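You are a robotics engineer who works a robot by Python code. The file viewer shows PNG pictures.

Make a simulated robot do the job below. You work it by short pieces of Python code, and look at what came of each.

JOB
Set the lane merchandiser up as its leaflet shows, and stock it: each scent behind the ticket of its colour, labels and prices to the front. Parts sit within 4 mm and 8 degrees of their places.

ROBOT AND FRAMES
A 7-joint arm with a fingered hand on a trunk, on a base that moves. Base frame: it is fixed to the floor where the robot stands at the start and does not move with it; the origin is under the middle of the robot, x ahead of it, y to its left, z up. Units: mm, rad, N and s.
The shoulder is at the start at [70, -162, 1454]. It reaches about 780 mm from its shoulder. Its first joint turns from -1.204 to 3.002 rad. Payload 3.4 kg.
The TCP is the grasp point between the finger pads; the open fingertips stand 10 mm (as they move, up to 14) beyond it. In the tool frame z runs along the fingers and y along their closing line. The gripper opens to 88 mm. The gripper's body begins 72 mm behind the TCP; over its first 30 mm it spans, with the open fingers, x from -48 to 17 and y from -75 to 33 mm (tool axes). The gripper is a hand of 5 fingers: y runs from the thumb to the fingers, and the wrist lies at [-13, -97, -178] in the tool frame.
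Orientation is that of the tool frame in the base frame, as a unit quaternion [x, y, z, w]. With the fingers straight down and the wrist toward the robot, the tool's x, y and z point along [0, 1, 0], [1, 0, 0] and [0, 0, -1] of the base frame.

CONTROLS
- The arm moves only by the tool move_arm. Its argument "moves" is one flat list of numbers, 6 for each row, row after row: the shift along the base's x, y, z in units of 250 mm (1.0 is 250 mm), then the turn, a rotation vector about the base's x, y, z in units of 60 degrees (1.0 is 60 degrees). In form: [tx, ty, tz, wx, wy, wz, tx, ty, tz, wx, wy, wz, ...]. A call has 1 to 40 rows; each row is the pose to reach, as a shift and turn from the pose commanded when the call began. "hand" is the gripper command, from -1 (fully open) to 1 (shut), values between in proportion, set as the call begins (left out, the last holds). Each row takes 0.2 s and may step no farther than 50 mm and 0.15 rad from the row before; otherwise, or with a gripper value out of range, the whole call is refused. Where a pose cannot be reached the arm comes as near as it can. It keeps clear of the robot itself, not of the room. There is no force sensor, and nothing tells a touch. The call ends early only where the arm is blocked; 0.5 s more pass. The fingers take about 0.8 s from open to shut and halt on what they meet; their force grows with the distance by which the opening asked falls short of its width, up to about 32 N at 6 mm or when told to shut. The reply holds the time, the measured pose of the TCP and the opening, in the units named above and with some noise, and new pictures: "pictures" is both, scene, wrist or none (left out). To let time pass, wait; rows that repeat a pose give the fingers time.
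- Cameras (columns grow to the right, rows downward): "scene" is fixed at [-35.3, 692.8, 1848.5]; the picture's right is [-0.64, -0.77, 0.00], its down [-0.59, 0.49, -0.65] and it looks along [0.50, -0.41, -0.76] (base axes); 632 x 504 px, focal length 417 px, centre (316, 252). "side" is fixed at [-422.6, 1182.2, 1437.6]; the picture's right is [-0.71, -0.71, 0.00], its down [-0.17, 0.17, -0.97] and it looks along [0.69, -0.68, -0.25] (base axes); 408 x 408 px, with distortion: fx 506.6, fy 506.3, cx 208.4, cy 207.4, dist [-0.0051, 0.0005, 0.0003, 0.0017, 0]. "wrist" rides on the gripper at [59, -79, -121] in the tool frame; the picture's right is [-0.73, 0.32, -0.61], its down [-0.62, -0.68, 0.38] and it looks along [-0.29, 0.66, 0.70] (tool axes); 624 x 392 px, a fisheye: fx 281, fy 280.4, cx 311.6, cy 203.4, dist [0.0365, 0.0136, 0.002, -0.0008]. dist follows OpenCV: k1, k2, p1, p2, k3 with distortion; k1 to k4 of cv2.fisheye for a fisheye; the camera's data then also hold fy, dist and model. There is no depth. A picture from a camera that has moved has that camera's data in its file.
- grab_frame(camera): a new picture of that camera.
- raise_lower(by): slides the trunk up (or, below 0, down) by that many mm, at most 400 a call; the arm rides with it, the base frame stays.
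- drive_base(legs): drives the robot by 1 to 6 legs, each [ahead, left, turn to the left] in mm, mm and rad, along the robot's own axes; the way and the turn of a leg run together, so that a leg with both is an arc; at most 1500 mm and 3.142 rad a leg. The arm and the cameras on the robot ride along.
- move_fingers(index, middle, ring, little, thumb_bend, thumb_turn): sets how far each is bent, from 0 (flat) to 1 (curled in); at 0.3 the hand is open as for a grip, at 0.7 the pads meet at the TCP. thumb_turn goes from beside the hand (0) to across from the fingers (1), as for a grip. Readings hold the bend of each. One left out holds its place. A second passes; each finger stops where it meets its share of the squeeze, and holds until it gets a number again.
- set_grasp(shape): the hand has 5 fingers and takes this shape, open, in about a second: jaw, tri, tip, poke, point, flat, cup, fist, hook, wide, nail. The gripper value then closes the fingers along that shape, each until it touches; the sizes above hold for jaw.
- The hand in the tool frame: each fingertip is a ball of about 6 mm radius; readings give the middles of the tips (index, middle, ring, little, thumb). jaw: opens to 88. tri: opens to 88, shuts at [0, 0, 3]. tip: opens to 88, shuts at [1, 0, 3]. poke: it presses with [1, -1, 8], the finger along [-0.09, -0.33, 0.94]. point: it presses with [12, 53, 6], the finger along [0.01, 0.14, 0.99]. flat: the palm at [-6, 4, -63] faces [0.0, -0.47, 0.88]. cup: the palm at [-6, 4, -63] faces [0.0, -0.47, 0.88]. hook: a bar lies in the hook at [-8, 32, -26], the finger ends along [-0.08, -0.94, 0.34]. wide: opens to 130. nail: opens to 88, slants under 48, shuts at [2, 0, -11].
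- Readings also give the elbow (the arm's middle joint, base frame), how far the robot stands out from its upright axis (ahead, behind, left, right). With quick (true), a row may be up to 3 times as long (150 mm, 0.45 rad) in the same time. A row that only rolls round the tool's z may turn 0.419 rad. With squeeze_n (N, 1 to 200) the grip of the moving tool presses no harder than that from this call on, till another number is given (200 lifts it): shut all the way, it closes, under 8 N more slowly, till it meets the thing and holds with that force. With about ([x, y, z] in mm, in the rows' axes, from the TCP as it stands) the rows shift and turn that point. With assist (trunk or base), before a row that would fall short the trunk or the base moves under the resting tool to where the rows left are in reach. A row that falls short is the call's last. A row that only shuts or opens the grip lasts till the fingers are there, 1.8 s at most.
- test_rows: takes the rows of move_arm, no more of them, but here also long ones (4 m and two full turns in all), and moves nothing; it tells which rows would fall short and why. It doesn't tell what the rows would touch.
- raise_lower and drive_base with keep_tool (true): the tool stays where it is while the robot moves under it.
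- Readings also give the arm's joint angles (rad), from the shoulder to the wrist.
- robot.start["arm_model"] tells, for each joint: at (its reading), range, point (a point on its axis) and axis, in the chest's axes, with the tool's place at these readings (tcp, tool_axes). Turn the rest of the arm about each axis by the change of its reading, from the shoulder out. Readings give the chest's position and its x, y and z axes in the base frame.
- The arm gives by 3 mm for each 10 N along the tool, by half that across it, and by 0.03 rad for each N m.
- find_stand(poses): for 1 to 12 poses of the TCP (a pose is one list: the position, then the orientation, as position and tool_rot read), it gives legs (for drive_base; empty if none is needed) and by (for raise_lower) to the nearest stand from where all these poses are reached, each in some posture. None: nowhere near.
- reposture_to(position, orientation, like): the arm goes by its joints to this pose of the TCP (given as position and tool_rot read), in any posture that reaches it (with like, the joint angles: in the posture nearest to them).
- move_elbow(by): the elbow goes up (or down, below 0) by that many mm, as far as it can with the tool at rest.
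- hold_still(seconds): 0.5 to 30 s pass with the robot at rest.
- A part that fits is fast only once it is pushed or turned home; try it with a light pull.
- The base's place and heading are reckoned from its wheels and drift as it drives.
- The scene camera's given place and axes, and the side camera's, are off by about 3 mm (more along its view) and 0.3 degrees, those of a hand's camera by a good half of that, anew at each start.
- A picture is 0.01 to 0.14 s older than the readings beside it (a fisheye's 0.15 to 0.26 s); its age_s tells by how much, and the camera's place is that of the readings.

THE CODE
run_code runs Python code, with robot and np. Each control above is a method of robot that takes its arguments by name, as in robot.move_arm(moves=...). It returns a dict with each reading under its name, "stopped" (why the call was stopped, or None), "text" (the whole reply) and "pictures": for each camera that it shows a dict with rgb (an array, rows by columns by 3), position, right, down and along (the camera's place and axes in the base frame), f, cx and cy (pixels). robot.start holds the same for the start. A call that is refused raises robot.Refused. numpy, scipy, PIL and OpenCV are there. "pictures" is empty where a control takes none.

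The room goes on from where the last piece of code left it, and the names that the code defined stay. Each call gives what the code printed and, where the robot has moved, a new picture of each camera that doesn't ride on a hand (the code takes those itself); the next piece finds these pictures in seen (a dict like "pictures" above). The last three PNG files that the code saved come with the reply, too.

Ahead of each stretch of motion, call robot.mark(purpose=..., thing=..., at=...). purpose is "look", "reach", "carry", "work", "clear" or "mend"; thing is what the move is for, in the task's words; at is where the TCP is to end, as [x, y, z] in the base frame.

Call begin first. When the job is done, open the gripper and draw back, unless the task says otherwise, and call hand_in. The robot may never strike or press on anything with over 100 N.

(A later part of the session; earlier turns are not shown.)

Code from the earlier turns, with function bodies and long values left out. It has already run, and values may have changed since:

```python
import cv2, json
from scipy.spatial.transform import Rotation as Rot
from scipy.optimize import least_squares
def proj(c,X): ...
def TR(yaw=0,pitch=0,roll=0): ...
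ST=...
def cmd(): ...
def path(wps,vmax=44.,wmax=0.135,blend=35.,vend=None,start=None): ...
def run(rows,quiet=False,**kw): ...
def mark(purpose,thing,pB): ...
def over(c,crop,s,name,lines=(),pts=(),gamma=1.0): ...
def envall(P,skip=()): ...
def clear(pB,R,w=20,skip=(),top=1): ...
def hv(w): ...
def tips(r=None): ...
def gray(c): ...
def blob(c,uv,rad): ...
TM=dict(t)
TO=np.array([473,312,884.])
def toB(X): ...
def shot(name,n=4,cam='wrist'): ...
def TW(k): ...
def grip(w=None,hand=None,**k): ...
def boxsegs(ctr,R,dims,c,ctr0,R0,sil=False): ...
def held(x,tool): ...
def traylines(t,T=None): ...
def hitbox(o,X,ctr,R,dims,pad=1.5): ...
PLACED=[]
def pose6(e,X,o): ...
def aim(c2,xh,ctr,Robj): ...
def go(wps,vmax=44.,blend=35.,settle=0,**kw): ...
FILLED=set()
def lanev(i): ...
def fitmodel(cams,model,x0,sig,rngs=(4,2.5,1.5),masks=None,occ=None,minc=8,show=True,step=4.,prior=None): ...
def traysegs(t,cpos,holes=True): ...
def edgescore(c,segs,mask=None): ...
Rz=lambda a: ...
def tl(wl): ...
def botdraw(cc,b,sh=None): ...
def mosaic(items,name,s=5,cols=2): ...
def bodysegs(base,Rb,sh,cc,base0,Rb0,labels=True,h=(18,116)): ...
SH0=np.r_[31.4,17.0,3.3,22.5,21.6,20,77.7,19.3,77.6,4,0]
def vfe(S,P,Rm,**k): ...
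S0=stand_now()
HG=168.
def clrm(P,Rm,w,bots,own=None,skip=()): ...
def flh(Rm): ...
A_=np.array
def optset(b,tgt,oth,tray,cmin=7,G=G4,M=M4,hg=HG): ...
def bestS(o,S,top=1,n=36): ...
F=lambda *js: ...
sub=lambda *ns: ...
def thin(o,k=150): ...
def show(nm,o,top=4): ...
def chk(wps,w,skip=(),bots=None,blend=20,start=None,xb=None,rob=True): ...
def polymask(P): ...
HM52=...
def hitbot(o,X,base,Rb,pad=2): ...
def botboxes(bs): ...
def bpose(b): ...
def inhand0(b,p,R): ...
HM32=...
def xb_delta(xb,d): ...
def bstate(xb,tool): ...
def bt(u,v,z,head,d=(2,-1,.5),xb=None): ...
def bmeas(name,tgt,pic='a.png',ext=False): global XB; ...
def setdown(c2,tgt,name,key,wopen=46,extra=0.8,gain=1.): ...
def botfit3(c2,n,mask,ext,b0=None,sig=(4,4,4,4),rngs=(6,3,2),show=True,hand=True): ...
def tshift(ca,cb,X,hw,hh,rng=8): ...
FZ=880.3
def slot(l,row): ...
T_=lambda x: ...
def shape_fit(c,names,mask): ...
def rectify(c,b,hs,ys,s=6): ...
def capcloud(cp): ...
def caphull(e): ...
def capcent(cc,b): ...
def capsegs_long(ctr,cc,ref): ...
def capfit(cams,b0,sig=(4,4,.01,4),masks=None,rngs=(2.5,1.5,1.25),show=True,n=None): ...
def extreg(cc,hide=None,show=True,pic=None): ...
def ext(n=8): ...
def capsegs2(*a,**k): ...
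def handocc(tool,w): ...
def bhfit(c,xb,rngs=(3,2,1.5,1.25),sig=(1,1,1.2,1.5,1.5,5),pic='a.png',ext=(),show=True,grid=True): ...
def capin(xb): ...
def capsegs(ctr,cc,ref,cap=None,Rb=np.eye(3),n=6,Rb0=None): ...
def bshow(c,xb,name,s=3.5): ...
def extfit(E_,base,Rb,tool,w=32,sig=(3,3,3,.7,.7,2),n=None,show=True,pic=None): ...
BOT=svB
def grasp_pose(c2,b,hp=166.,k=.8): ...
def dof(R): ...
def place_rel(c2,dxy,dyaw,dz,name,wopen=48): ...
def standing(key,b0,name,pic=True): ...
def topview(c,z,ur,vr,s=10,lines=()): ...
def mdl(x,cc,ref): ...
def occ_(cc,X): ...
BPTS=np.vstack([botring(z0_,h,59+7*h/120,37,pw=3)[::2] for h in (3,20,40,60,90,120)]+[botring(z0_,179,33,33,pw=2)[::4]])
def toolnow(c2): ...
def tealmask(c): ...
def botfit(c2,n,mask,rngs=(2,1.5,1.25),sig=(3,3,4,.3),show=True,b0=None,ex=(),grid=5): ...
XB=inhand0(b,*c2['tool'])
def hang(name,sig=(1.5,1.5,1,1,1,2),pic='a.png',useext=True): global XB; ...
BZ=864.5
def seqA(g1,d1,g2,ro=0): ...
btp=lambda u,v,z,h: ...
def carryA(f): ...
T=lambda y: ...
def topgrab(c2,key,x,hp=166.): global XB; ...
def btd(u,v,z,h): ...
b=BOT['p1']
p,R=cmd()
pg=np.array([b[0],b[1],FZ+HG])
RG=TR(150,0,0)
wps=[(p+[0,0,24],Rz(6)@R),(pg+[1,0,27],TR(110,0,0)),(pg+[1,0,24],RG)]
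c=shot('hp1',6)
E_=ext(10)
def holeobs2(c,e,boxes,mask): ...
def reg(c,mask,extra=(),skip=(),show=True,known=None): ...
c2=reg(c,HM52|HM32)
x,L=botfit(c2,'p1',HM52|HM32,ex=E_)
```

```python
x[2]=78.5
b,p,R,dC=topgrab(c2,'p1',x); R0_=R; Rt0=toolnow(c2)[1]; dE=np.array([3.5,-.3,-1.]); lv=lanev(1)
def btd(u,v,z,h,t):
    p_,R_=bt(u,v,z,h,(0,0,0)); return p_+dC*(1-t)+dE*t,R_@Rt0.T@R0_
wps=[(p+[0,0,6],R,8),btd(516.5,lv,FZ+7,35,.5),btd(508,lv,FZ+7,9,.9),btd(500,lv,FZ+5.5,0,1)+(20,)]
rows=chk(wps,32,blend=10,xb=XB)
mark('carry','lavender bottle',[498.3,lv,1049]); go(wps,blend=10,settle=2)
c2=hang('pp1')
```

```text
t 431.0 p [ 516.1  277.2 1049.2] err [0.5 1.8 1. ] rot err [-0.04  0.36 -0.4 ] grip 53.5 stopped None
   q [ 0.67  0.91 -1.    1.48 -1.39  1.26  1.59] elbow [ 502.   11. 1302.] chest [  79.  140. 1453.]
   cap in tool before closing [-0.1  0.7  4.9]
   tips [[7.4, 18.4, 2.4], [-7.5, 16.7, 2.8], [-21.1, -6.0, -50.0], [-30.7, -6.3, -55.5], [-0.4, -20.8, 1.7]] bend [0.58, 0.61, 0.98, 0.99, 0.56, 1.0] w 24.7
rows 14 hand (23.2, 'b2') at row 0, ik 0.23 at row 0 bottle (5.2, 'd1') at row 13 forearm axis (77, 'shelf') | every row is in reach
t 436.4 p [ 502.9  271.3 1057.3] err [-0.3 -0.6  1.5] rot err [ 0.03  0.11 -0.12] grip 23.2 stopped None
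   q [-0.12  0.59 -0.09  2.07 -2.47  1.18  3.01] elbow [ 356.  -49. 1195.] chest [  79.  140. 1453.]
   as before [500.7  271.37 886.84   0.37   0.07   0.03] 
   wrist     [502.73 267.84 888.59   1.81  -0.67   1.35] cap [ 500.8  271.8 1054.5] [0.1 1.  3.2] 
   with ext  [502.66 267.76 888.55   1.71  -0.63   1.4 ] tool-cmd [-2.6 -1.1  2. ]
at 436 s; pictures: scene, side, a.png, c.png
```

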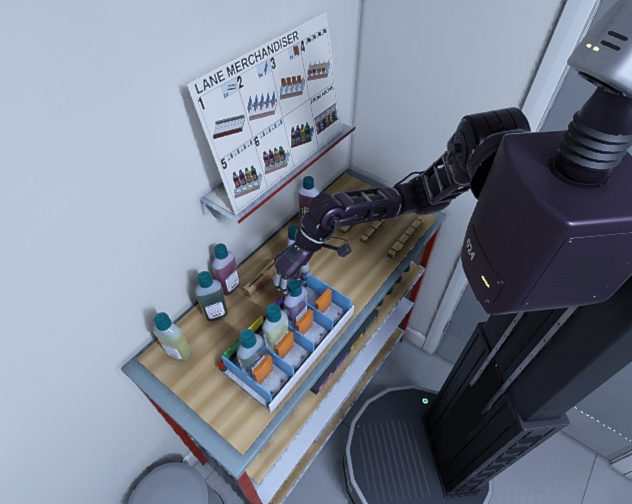

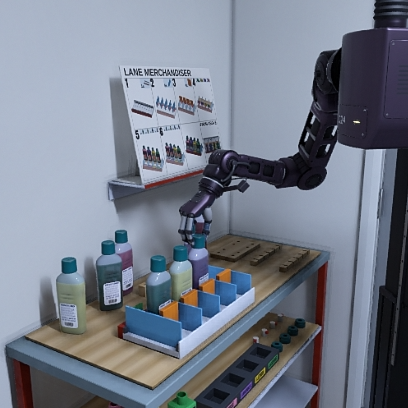

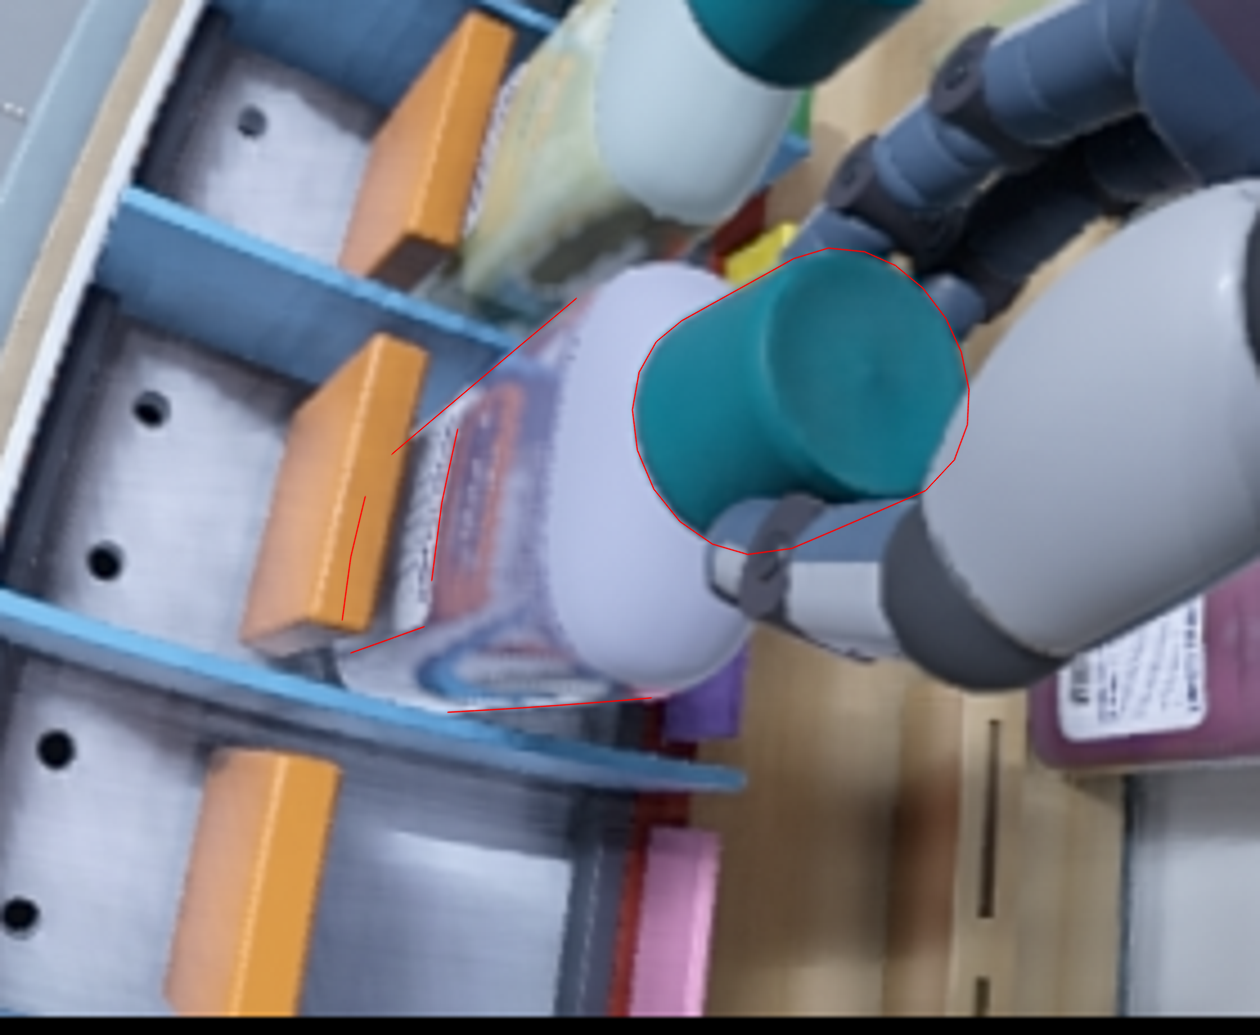

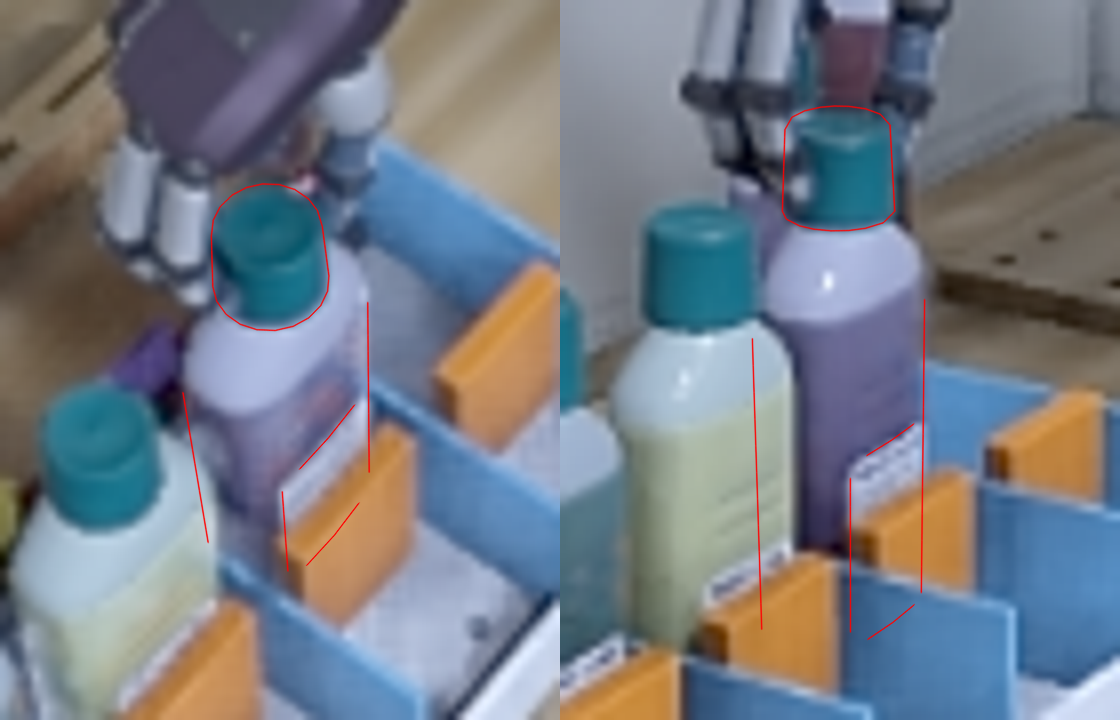

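```python
def settle_down(c2,tgt,name,wopen=48,keep_head=False,bias=(0,0),extra=1.2):
    s=bstate(XB,c2['tool']); p0,R0=cmd()
    p,R=aim(c2,XB,[tgt[0]+bias[0],tgt[1]+bias[1],tgt[3]],Rz(s[3] if keep_head else tgt[2])); dz=p0[2]-p[2]
    goal=toB(ST['last']['position'])[:2]+(p-p0)[:2]; print('   correction',(p-p0).round(1),np.degrees(Rot.from_matrix(R@R0.T).as_rotvec()).round(1))
    h=min(dz,3.); r=run([(p+[0,0,(dz+h)/2],R),(p+[0,0,h],R)],quiet=True); e=goal-toB(r['position'])[:2]; print('   left over',e.round(1))
    if np.abs(e).max()>.9: p[:2]+=e*.8
    run([(p+[0,0,1.3],R),(p-[0,0,extra],R)]); print('   left over',(goal-toB(ST['last']['position'])[:2]).round(1))
    mark('clear',name,p+[0,0,30]); grip(wopen)
settle_down(c2,slot(1,'b'),'lavender bottle',keep_head=True,bias=(-.2,-.3))
c2=standing('b1',slot(1,'b'),'qp1')
```

```text
correction [-2.7  0.7 -8.2] [1.4 0.6 0. ]
   left over [ 0.2 -0.8]
t 437.6 p [ 500.6  273.2 1049.8] err [0.1 0.6 3.4] rot err [ 0.28 -0.13 -0.13] grip 22.9 stopped None
   q [-0.14  0.52 -0.04  2.05 -2.47  1.17  2.93] elbow [ 339.  -41. 1185.] chest [  78.  141. 1453.]
   left over [-0.4 -1.2]
   tips [[6.7, 30.3, 3.8], [-7.0, 30.4, 2.2], [-21.2, -5.4, -48.5], [-31.1, -5.5, -54.2], [0.1, -31.3, 2.1]] bend [0.48, 0.48, 0.96, 0.98, 0.48, 1.0] w 48.3
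   joint [498.11 273.74   2.04 880.44] wrist [497.94 273.66   1.69 880.95] ext [498.17 274.03 880.27   1.91] tool-cmd [-2.66  0.64  0.93]
at 439 s; pictures: scene, side, c.png, a.png
```

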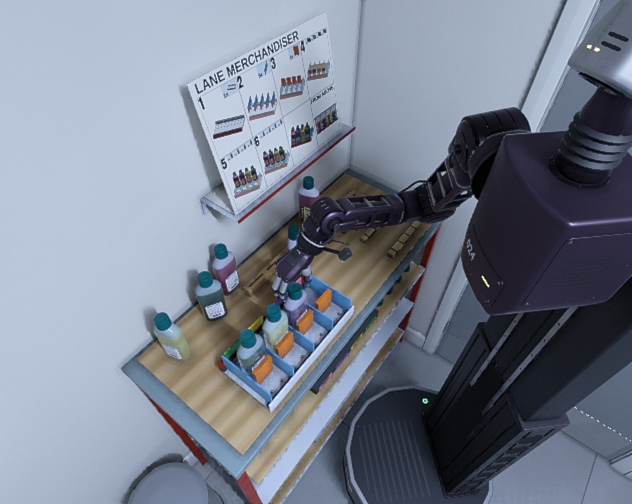

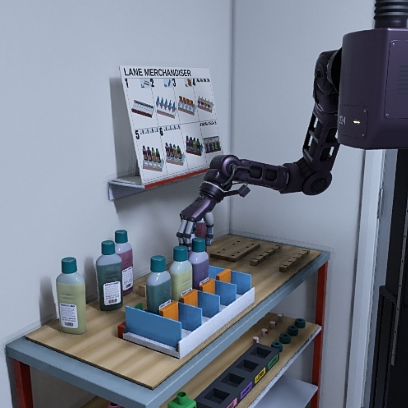

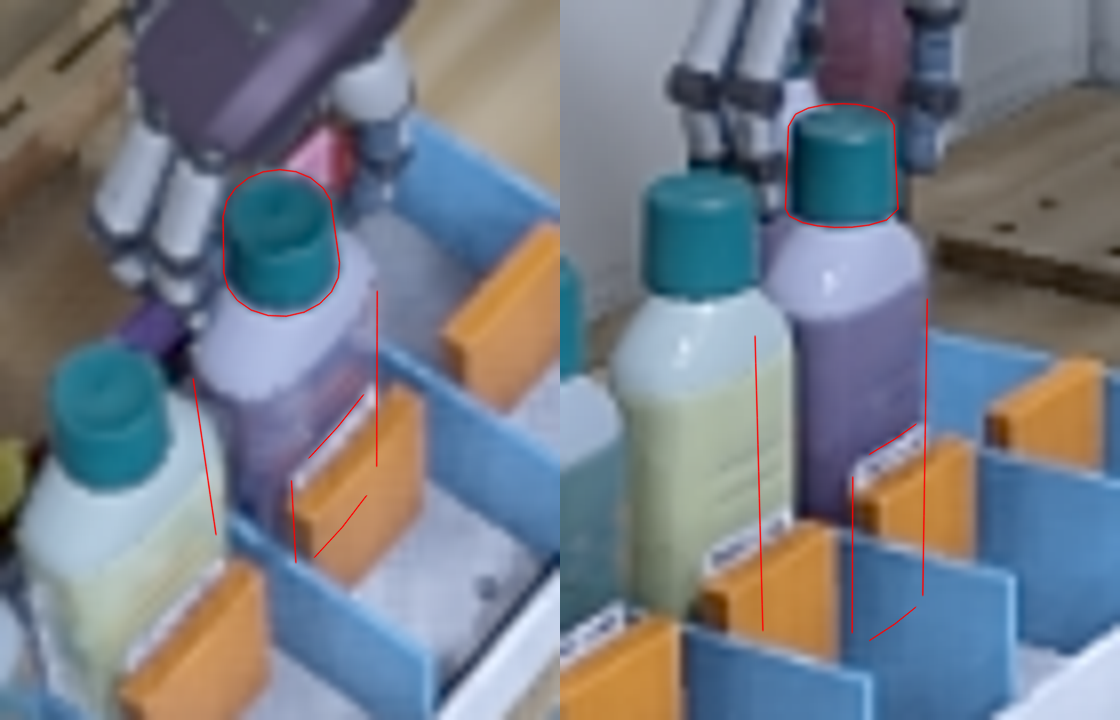

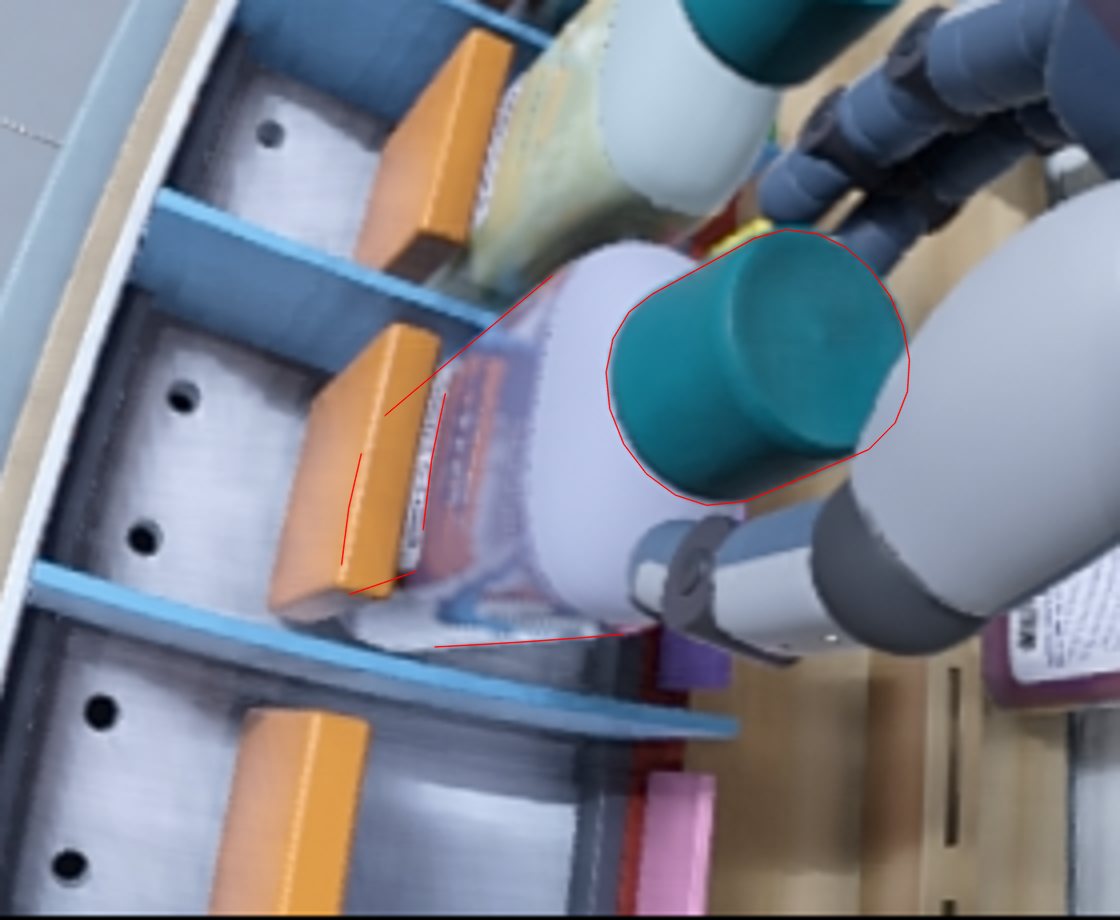

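```python
BOT['b1']=np.array([498.1,273.8,2,FZ]); BOT['pinkA']=np.array([734.5,285.4,1.2,BZ])
G5=np.array([(y,p_,r_) for y in range(20,126,5) for p_ in (0,5) for r_ in range(-85,-39,5)]); M5=np.array([TR(*g) for g in G5]); N=len(G5); T_=lambda x:np.tile(x,(N,1))
b=BOT['pinkA']; oth={k:v for k,v in BOT.items() if k!='pinkA'}; pk=np.array([b[0],b[1],BZ+HG]); tg=slot(0,'b'); pl=np.array([tg[0],tg[1],FZ+HG])
offs=[A_([0,0,20]),A_([0,0,42]),A_([-45,0,50]),A_([-100,-20,85])]
cl=np.min([clrm(T_(pk),M5,52,oth,b)+8,clrm(T_(pk)-36*M5[:,:,2],M5,54,oth)]+[clrm(T_(pk+o),M5,32,oth) for o in offs],0)
c3=np.minimum(clrm(T_(pl),M5,48,oth,tg)+8,clrm(T_(pl+[0,0,80]),M5,32,oth))
ik=np.min([vfe(S0,T_(pk+o),M5) for o in [np.zeros(3)]+offs]+[vfe(S0,T_(pl+[0,0,h]),M5) for h in (0,80)],0)
sc=np.minimum(ik,.35)+.012*np.minimum(np.minimum(cl,c3),22)-.003*G5[:,1]
for j in np.argsort(-sc)[:12]: print(G5[j],ik[j].round(2),cl[j].round(),c3[j].round())
```

```text
[ 90   5 -85] 0.33 19.0 19.0
[ 90   0 -85] 0.29 19.0 19.0
[ 95   5 -85] 0.33 16.0 19.0
[ 90   5 -80] 0.27 20.0 20.0
[ 90   0 -80] 0.23 20.0 20.0
[ 95   5 -80] 0.28 17.0 20.0
[ 95   0 -85] 0.3 12.0 19.0
[ 95   0 -80] 0.24 15.0 20.0
[ 95   5 -75] 0.22 17.0 21.0
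[ 85   5 -75] 0.21 18.0 21.0
[ 90   5 -75] 0.21 17.0 21.0
[100   5 -85] 0.35 3.0 19.0
at 439 s; pictures: none, as the robot has not moved
```

```python
RG=TR(90,3,-82); pg=pk.copy(); p,R=cmd(); pre=pg-RG[:,2]*36
XBp=inhand0(b,pg,RG); btp=lambda u,v,z,h:bt(u,v,z,h,d=(0,0,0),xb=XBp); lv=lanev(0)
def carryP(f): return [f(734.5,286,908,1),f(690,280,914,1),f(635,250,945,1),f(590,212,960,0),f(530,lv+3,962,0),f(510,lv,961,0)+(24,),f(506,lv,938,0)+(18,),f(500.5,lv,FZ+6,0)+(16,)]
cand={}
for nm,mid in (('a',[([560,280,1095],TR(95,0,-30)),([630,285,1075],TR(100,0,-70))]),('b',[([550,282,1095],TR(105,0,-25)),([610,288,1085],TR(115,0,-65))]),('c',[([550,282,1095],TR(115,0,-20)),([600,290,1088],TR(125,0,-65)),([640,288,1065],TR(108,2,-82))]),('d',[([560,280,1095],TR(85,0,-30)),([630,285,1075],TR(88,0,-66))])):
    w_=[(p+[0,0,30],Rz(4)@R,22)]+mid+[(pg-RG[:,2]*65+[0,0,3],RG,30),(pre,RG,18)]; cand[nm]=w_
    print(nm,end=' '); chk(w_,54,blend=15); print('    ',tl(w_+[(pg,RG)]+carryP(btp)))
```

```text
a rows 18 hand (8.4, 'b1') at row 0, ik 0.39 at row 4 forearm axis (73, 'b1') | every row is in reach
     would fall short: row 12, 13, 14 (row 12: the arm would meet the robot's body; short by 21.0 mm and 0.0 rad; another posture of the arm reaches the last pose; with assist the robot looks for a place f
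b rows 21 hand (8.4, 'b1') at row 0, ik 0.41 at row 1 forearm axis (73, 'b1') | every row is in reach
     would fall short: row 12, 13, 14 (row 12: the arm would meet the robot's body; short by 21.0 mm and 0.0 rad; another posture of the arm reaches the last pose; with assist the robot looks for a place f
c rows 23 hand (8.4, 'b1') at row 0, ik 0.41 at row 1 forearm axis (73, 'b1') | every row is in reach
     every row is in reach
d rows 17 hand (8.4, 'b1') at row 0, ik 0.37 at row 4 forearm axis (73, 'b1') | would fall short: row 8, 9 (row 8: joint 5 at its end (1 is at the shoulder); short by 14.0 mm and 0.105 rad; another posture of the arm reaches the last pose; with assist the robot looks for a place from which the rows 
     would fall short: row 3, 12, 13 (row 3: joint 5 at its end (1 is at the shoulder); short by 56.0 mm and 0.489 rad; another posture of the arm reaches the last pose; with assist the robot looks for a p
at 439 s; pictures: scene, side
```

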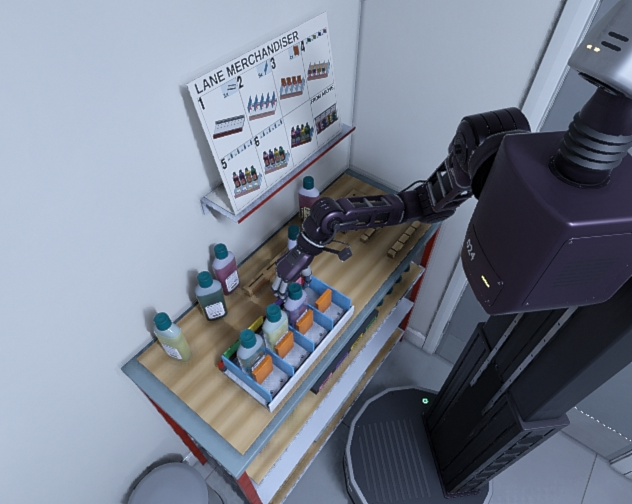

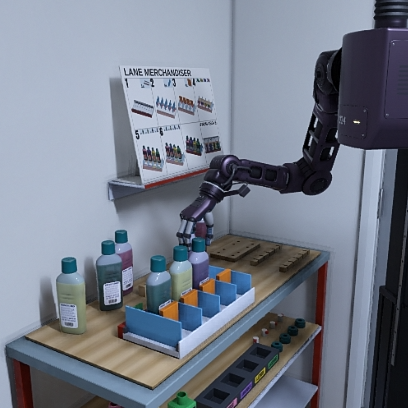

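```python
def variant(y1,r1,y2,r2): return [(p+[0,0,30],Rz(4)@R,22),([550,282,1095],TR(112,0,-25)),([598,290,1088],TR(y1,0,r1)),([640,288,1065],TR(y2,2,r2)),(pg-RG[:,2]*65+[0,0,3],RG,30),(pre,RG,18)]
for v_ in ((125,-65,108,-82),(120,-65,105,-80),(125,-72,108,-85),(120,-75,105,-86),(130,-72,110,-86),(115,-70,102,-84)):
    w_=variant(*v_); rows=path(w_,blend=15); print(v_,len(rows),min(clear(*r_,54) for r_ in rows[3:]),tl(rows+[(pg,RG)]+carryP(btp))[:80])
```

```text
(125, -65, 108, -82) 23 (18.6, 'b1') every row is in reach
(120, -65, 105, -80) 21 (18.4, 'b1') would fall short: row 27, 28, 29 (row 27: the arm would meet the robot's body; s
(125, -72, 108, -85) 23 (17.9, 'b1') every row is in reach
(120, -75, 105, -86) 22 (17.8, 'b1') every row is in reach
(130, -72, 110, -86) 24 (17.9, 'b1') every row is in reach
(115, -70, 102, -84) 21 (17.6, 'b1') would fall short: row 27, 28, 29 (row 27: the arm would meet the robot's body; s
at 439 s; pictures: scene, side
```

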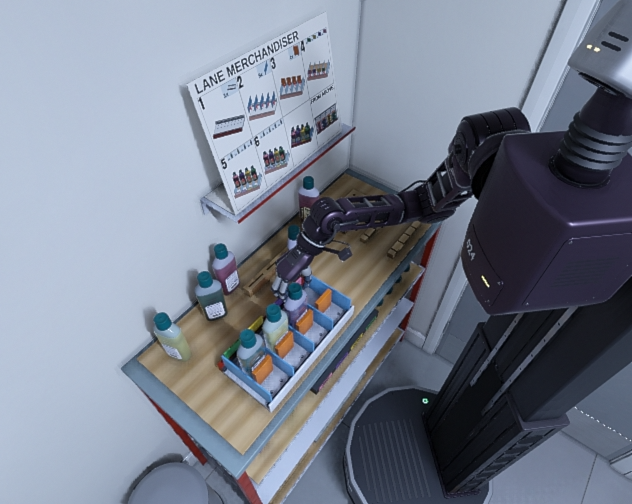

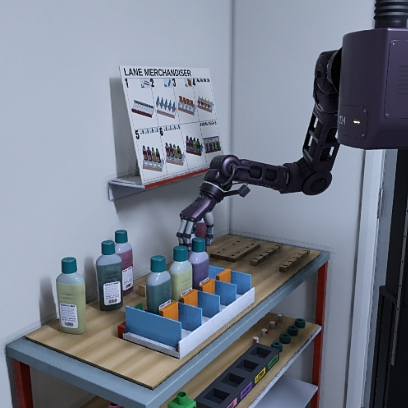

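```python
wps=variant(127,-73,108,-85); rows=chk(wps,54,blend=15)
mark('reach','rose bottle',pg); go(wps,blend=15,settle=2,hand=hv(54))
c=shot('hkA',6)
x,L=botfit(c,'pinkA',HM52,sig=(3,3,4,3),b0=BOT['pinkA']+[0,0,0,3]); print(x,c['tool'][0]-c['cmd'][0])
over(c,(0,0,624,392),2,'a.png',lines=L,gamma=.8)
print(tl([(pg,RG)]+carryP(btp)))
```

```text
rows 23 hand (8.4, 'b1') at row 0, ik 0.41 at row 1 forearm axis (73, 'b1') | every row is in reach
t 444.3 p [ 696.9  285.1 1037.8] err [-1.9 -0.1  0.3] rot err [ 0.02  0.26 -0.01] grip 53.5 stopped None
   q [ 0.11  0.6  -0.52  1.3  -1.59 -0.49  0.87] elbow [ 390.   -4. 1192.] chest [  79.  141. 1454.]
   fit n [169] med|r| [0.14] sd [0.14 0.08 0.12 0.06]
[734.45 285.79   1.03 869.16] [-1.7  -0.4   0.54]
every row is in reach
at 444 s; pictures: scene, side, a.png
```

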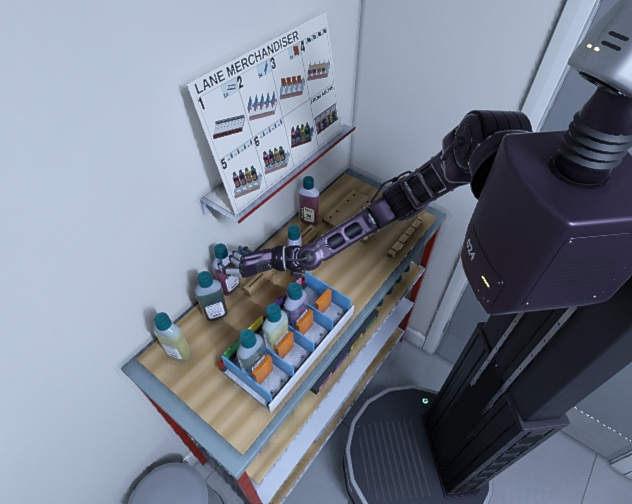

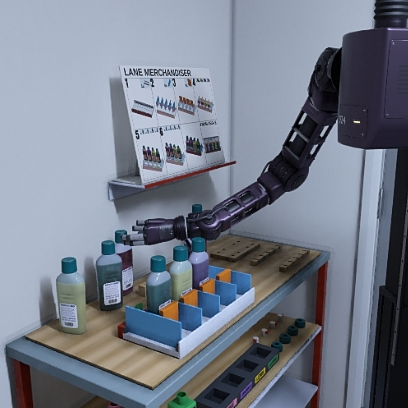

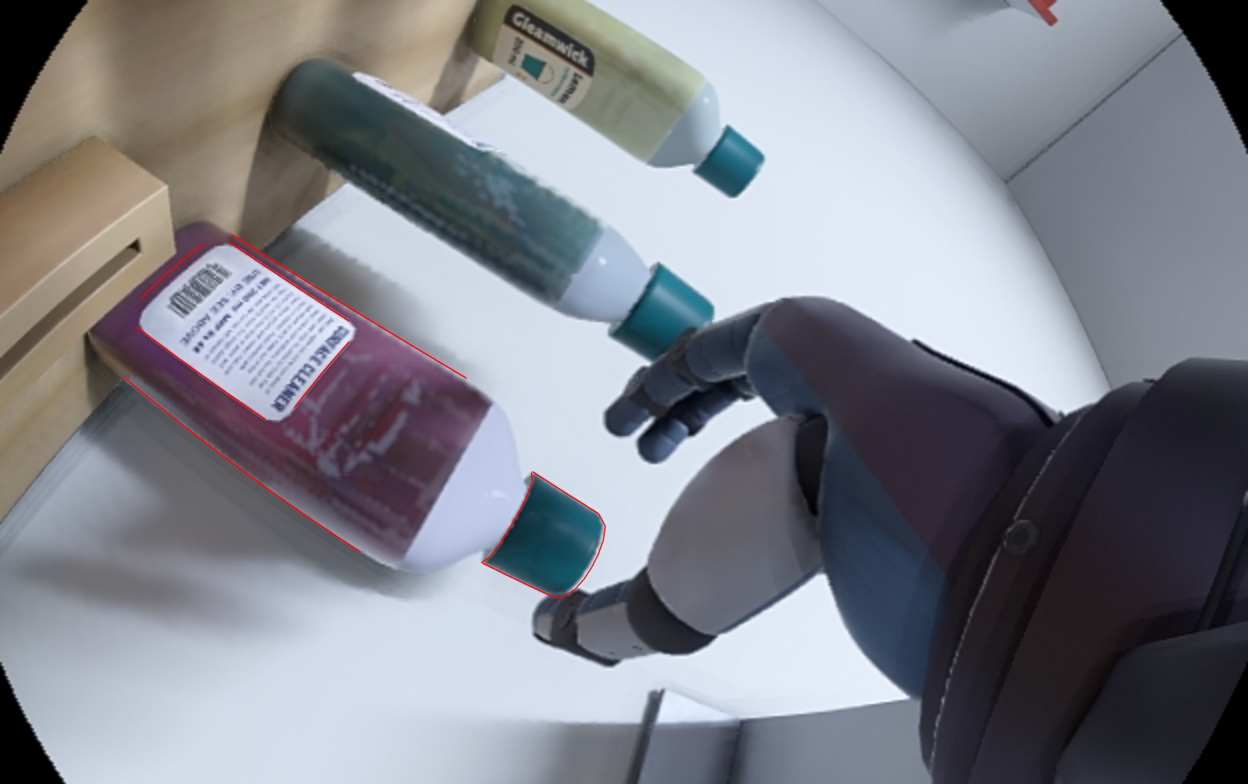

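```python
bK=x.copy(); p,R=grasp_pose(c,bK,hp=165.5,k=.8)
go([(p+R@[0,0,-14],R,14),(p,R,9)],blend=4,settle=1)
tp=toolnow(c); XB=inhand0(bK,*tp); print(capin(XB)); BOT.pop('pinkA')
grip(hand=1,squeeze_n=20)
dC=p-tp[0]+[0,0,4.7]; Rt0=tp[1]; R0_=R
def btd(u,v,z,h):
    p_,R_=bt(u,v,z,h,(0,0,0)); return p_+dC,R_@Rt0.T@R0_
wps=[(p+[0,0,8],R,8)]+carryP(btd)
rows=chk(wps,32,blend=12,xb=XB)
print([min((round(float(v.min())),k) for k,v in envall(held(XB,r_)[0]-dC+BPTS@held(XB,r_)[1].T,('bench',)).items()) for r_ in rows])
print([clear(*r_,32) for r_ in rows])
```

```text
t 445.3 p [ 733.3  284.7 1034.2] err [ 1.  -0.4  1.5] rot err [ 0.02  0.26 -0.01] grip 53.5 stopped None
   q [ 0.23  0.61 -0.6   1.13 -1.71 -0.49  1.08] elbow [ 412.   15. 1202.] chest [  78.  140. 1455.]
[-0.8  1.4  0.9]
   tips [[7.3, 18.4, 3.8], [-8.6, 20.4, 2.5], [-20.6, -5.8, -47.7], [-30.2, -7.0, -53.2], [-0.5, -20.9, 2.9]] bend [0.57, 0.57, 0.96, 0.97, 0.55, 1.0] w 29.3
rows 15 hand (22.7, 'shelf') at row 4, ik 0.29 at row 9 bottle (3.3, 's0') at row 14 forearm axis (84, 'purpleB') | every row is in reach
[(26, 'holder'), (26, 'holder'), (25, 'holder'), (15, 'holder'), (32, 'holder'), (37, 'shelf'), (21, 'd1'), (18, 'd1'), (19, 'd1'), (15, 'b1'), (9, 'd0'), (7, 'd0'), (7, 'd0'), (6, 'd0'), (5, 's0')]
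[(29.2, 'purpleB'), (29.2, 'purpleB'), (30.9, 'shelf'), (31.1, 'shelf'), (24.5, 'shelf'), (39.6, 'shelf'), (59.2, 'shelf'), (64.5, 'b1'), (65.6, 'b1'), (65.9, 'b1'), (56.8, 'b1'), (45.3, 'b1'), (36.2, 'b1'), (31.5, 'b1'), (30.9, 'b1')]
at 447 s; pictures: scene, side
```

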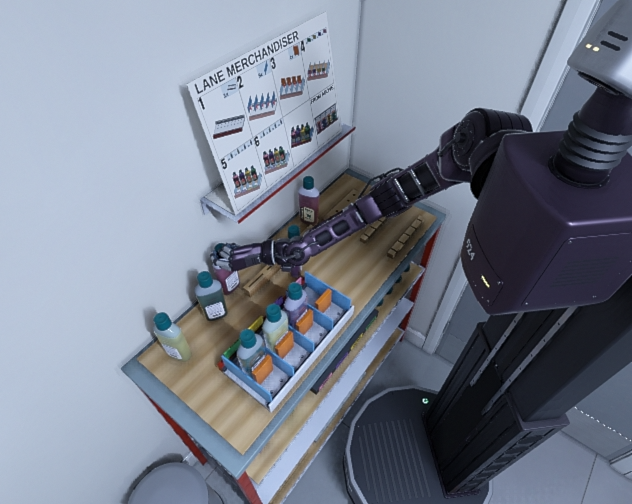

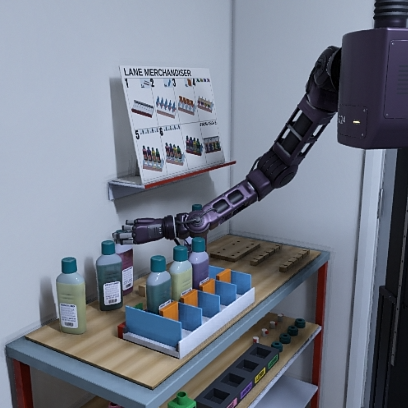

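```python
wps=[(p+[0,0,8],R,8)]+carryP(btd)[:-1]+[btd(503,lv,FZ+6,0)+(16,)]
mark('carry','rose bottle',[498.3,lv,1049]); go(wps,blend=12,settle=2); tips()
c=shot('pkA',6); c2=reg(c,HM32,extra=[held(XB,c['tool'])],known=('b1',)); E_=ext(10)
print('as gripped',bstate(XB,c2['tool']))
X_=bhfit(c2,XB,grid=False,rngs=(3,2,1.5,1.25),sig=(1.5,1.5,1,1,1,2),pic=None); print('wrist',bstate(X_,c2['tool']),capin(X_))
b_,Rb=held(X_,c2['tool'])
over(c2,(0,0,420,392),3,'a.png',lines=[[s_[0],s_[1]] for s_ in bodysegs(b_,Rb,SH0,c2,b_,Rb)+capsegs(b_,c2,b_,Rb=Rb)]+botdraw(c2,BOT['b1'])+traylines(TM),gamma=.8)
print('ext',extfit(E_,b_,Rb,c2['tool'],pic='c.png'))
```

```text
t 450.4 p [ 501.6  194.6 1055.2] err [0.8 0.6 0.6] rot err [ 0.    0.04 -0.04] grip 25.0 stopped None
   q [-0.53  0.62 -0.47  1.92 -1.62 -0.82  0.63] elbow [ 281. -122. 1218.] chest [  77.  139. 1454.]
   tips [[6.9, 18.5, 2.9], [-7.2, 18.9, 3.4], [-21.3, -3.5, -54.8], [-31.3, -4.6, -58.8], [-0.5, -20.9, 2.9]] bend [0.58, 0.58, 1.0, 1.0, 0.55, 1.0] w 25.0
   fit n [78] med|r| [0.17] sd [0.28 0.2  0.36 0.06 0.1  0.09]
   holes 0 start [0.32 0.37 1.27] tray off by [ 0.86  1.28  2.97 -0.27 -0.15 -0.41] tool-cmd [-0.68 -1.14 -1.01]
as gripped [501.26 195.36 888.24   0.33  -0.06  -0.38]
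   fit n [101] med|r| [0.3] sd [0.33 0.2  0.1  0.15 0.26 0.2 ]
   change in hand [-0.5  -2.34  0.41  0.68  2.17  2.72]
wrist [494.44 194.81 888.76   3.08   2.12  -1.  ] [-1.2 -0.9  0.3]
   fit n [9, 12] med|r| [0.15, 0.28] sd [0.67 0.85 0.76 0.65 0.53 1.87]
ext [497.42 198.53 887.26   3.82   1.15  -1.27]
at 450 s; pictures: scene, side, a.png, c.png
```

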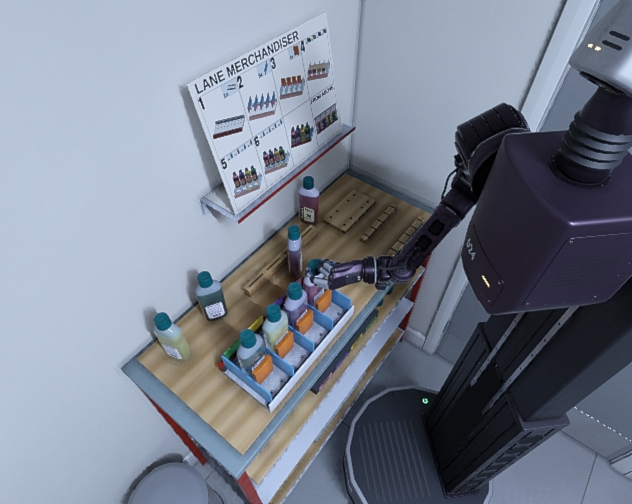

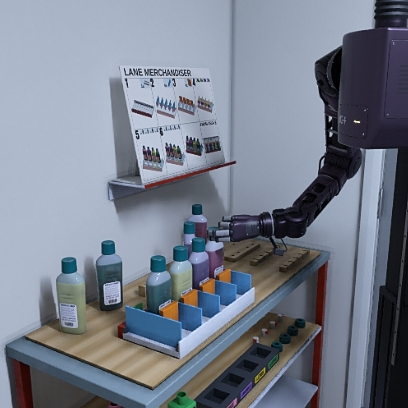

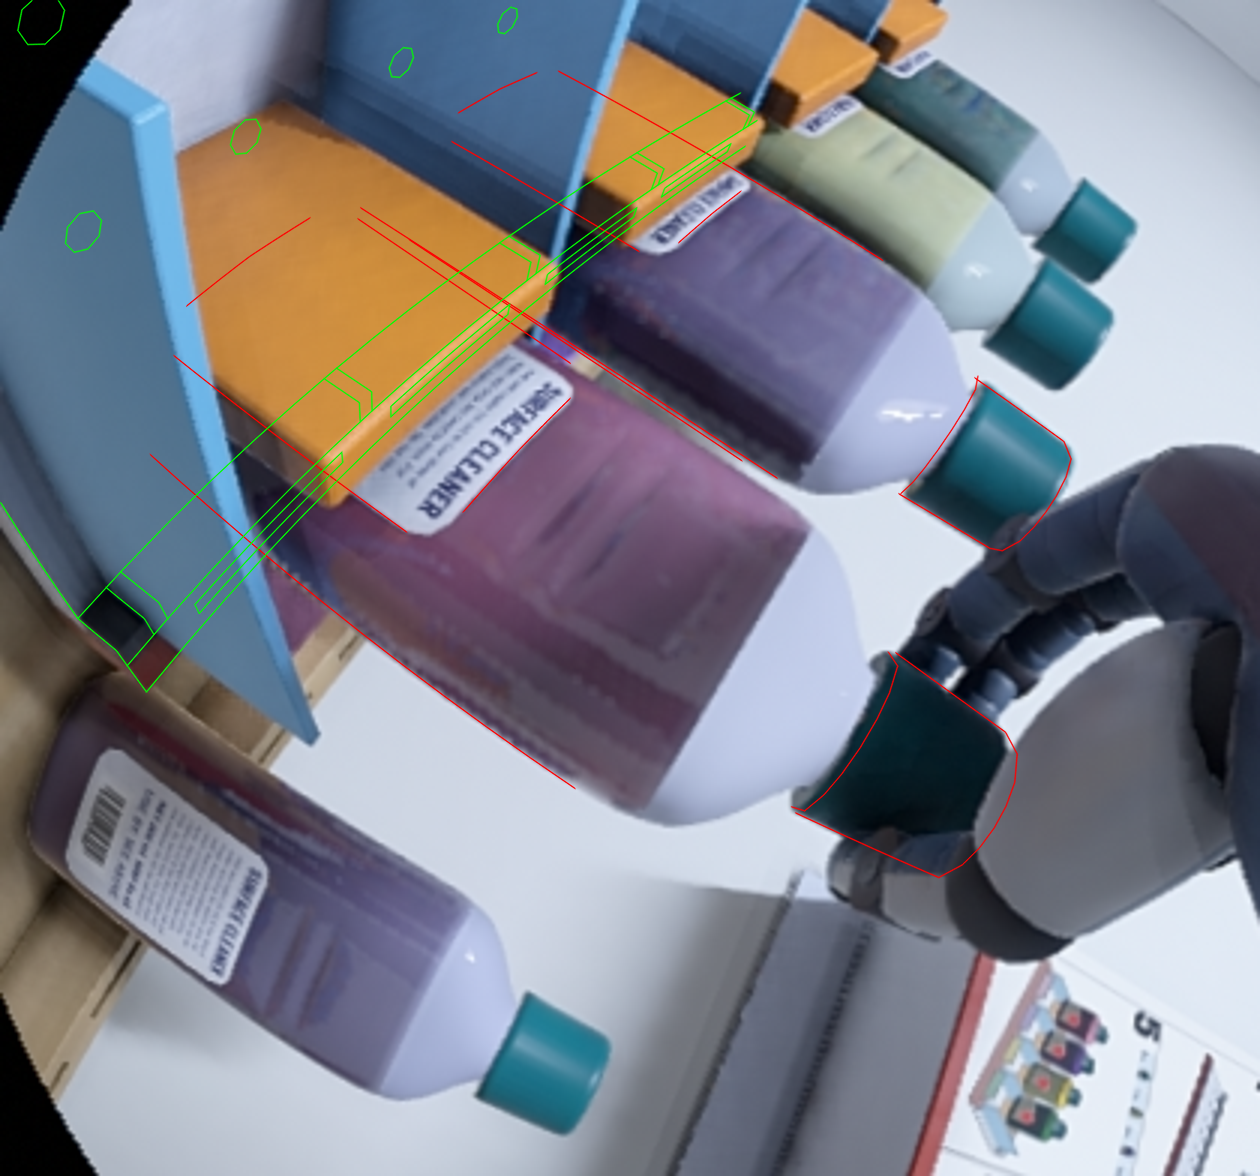

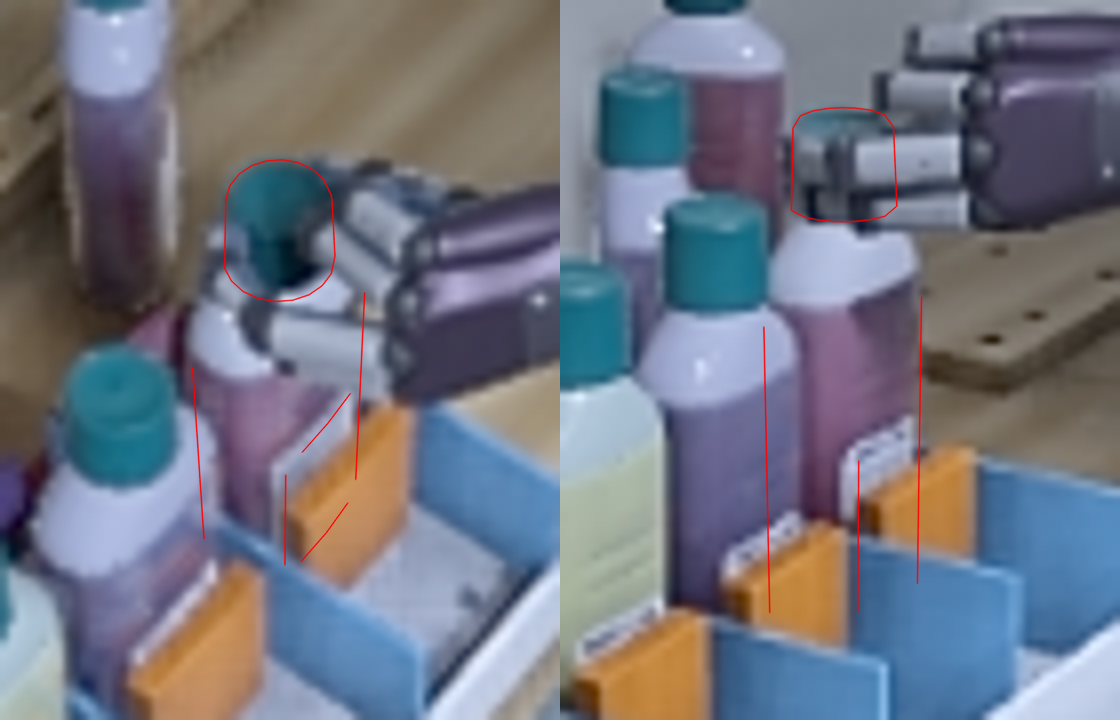

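```python
c2=reg(c,HM32,extra=[held(XB,c['tool'])],known=('b1','b2','b3')); print('as gripped',bstate(XB,c2['tool']))
res=[]
for t0 in ((0,0),(.7,0),(-.7,0),(0,.8),(0,-.8),(.7,.8)):
    Xs=xb_delta(XB,np.array([0,-1.5,0,t0[0],t0[1],1.]))
    X_=bhfit(c2,Xs,grid=False,rngs=(2,1.5,1.25),sig=(1,1,1,.6,.6,1.5),pic=None,ext=E_,show=False); b_,Rb=held(X_,c2['tool'])
    sc=[edgescore(cc,bodysegs(b_,Rb,SH0,cc,b_,Rb,h=(78,116))+capsegs(b_,cc,b_,Rb=Rb),m_) for cc,m_ in ((c2,HM32),(E_[0],None),(E_[1],None))]
    print(t0,bstate(X_,c2['tool']),capin(X_),np.round(sc)); res.append(X_)
X_=res[0]; b_,Rb=held(X_,c2['tool']); dr=lambda cc:[[s_[0],s_[1]] for s_ in bodysegs(b_,Rb,SH0,cc,b_,Rb)+capsegs(b_,cc,b_,Rb=Rb)]
over(c2,(60,90,360,310),4.4,'a.png',lines=dr(c2),gamma=.8)
mosaic([(cc,b_+[0,0,110],28,36,dr(cc)) for cc in E_],'c.png',s=12)
```

```text
fit n [124] med|r| [0.13] sd [0.21 0.14 0.23 0.04 0.07 0.06]
   holes 0 start [0.32 0.37 1.27] tray off by [ 0.66  0.31  3.99 -0.05  0.06 -0.27] tool-cmd [-0.46 -0.31 -1.84]
as gripped [502.08 195.57 887.41   0.2   -0.27  -0.16]
(0, 0) [504.66 196.95 886.7   -1.57  -0.84  -1.08] [-0.2  0.1  1.9] [1563.  358.  369.]
(0.7, 0) [498.7  195.97 887.68   2.32   0.59  -1.1 ] [-1.  -0.9 -0. ] [1613.  377.  314.]
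(-0.7, 0) [505.47 197.08 886.63  -0.36  -1.08  -1.08] [-0.2  0.2  2. ] [1526.  359.  365.]
(0, 0.8) [498.03 195.69 887.65   2.39   0.91  -0.96] [-1.  -0.8  0.2] [1621.  375.  313.]
(0, -0.8) [506.14 197.52 886.72  -0.22  -1.47  -1.33] [-0.2 -0.1  1.6] [1522.  358.  365.]
(0.7, 0.8) [498.   195.98 887.71   2.61   0.87  -1.15] [-1.1 -1.   0.1] [1634.  379.  313.]
at 450 s; pictures: a.png, c.png
```

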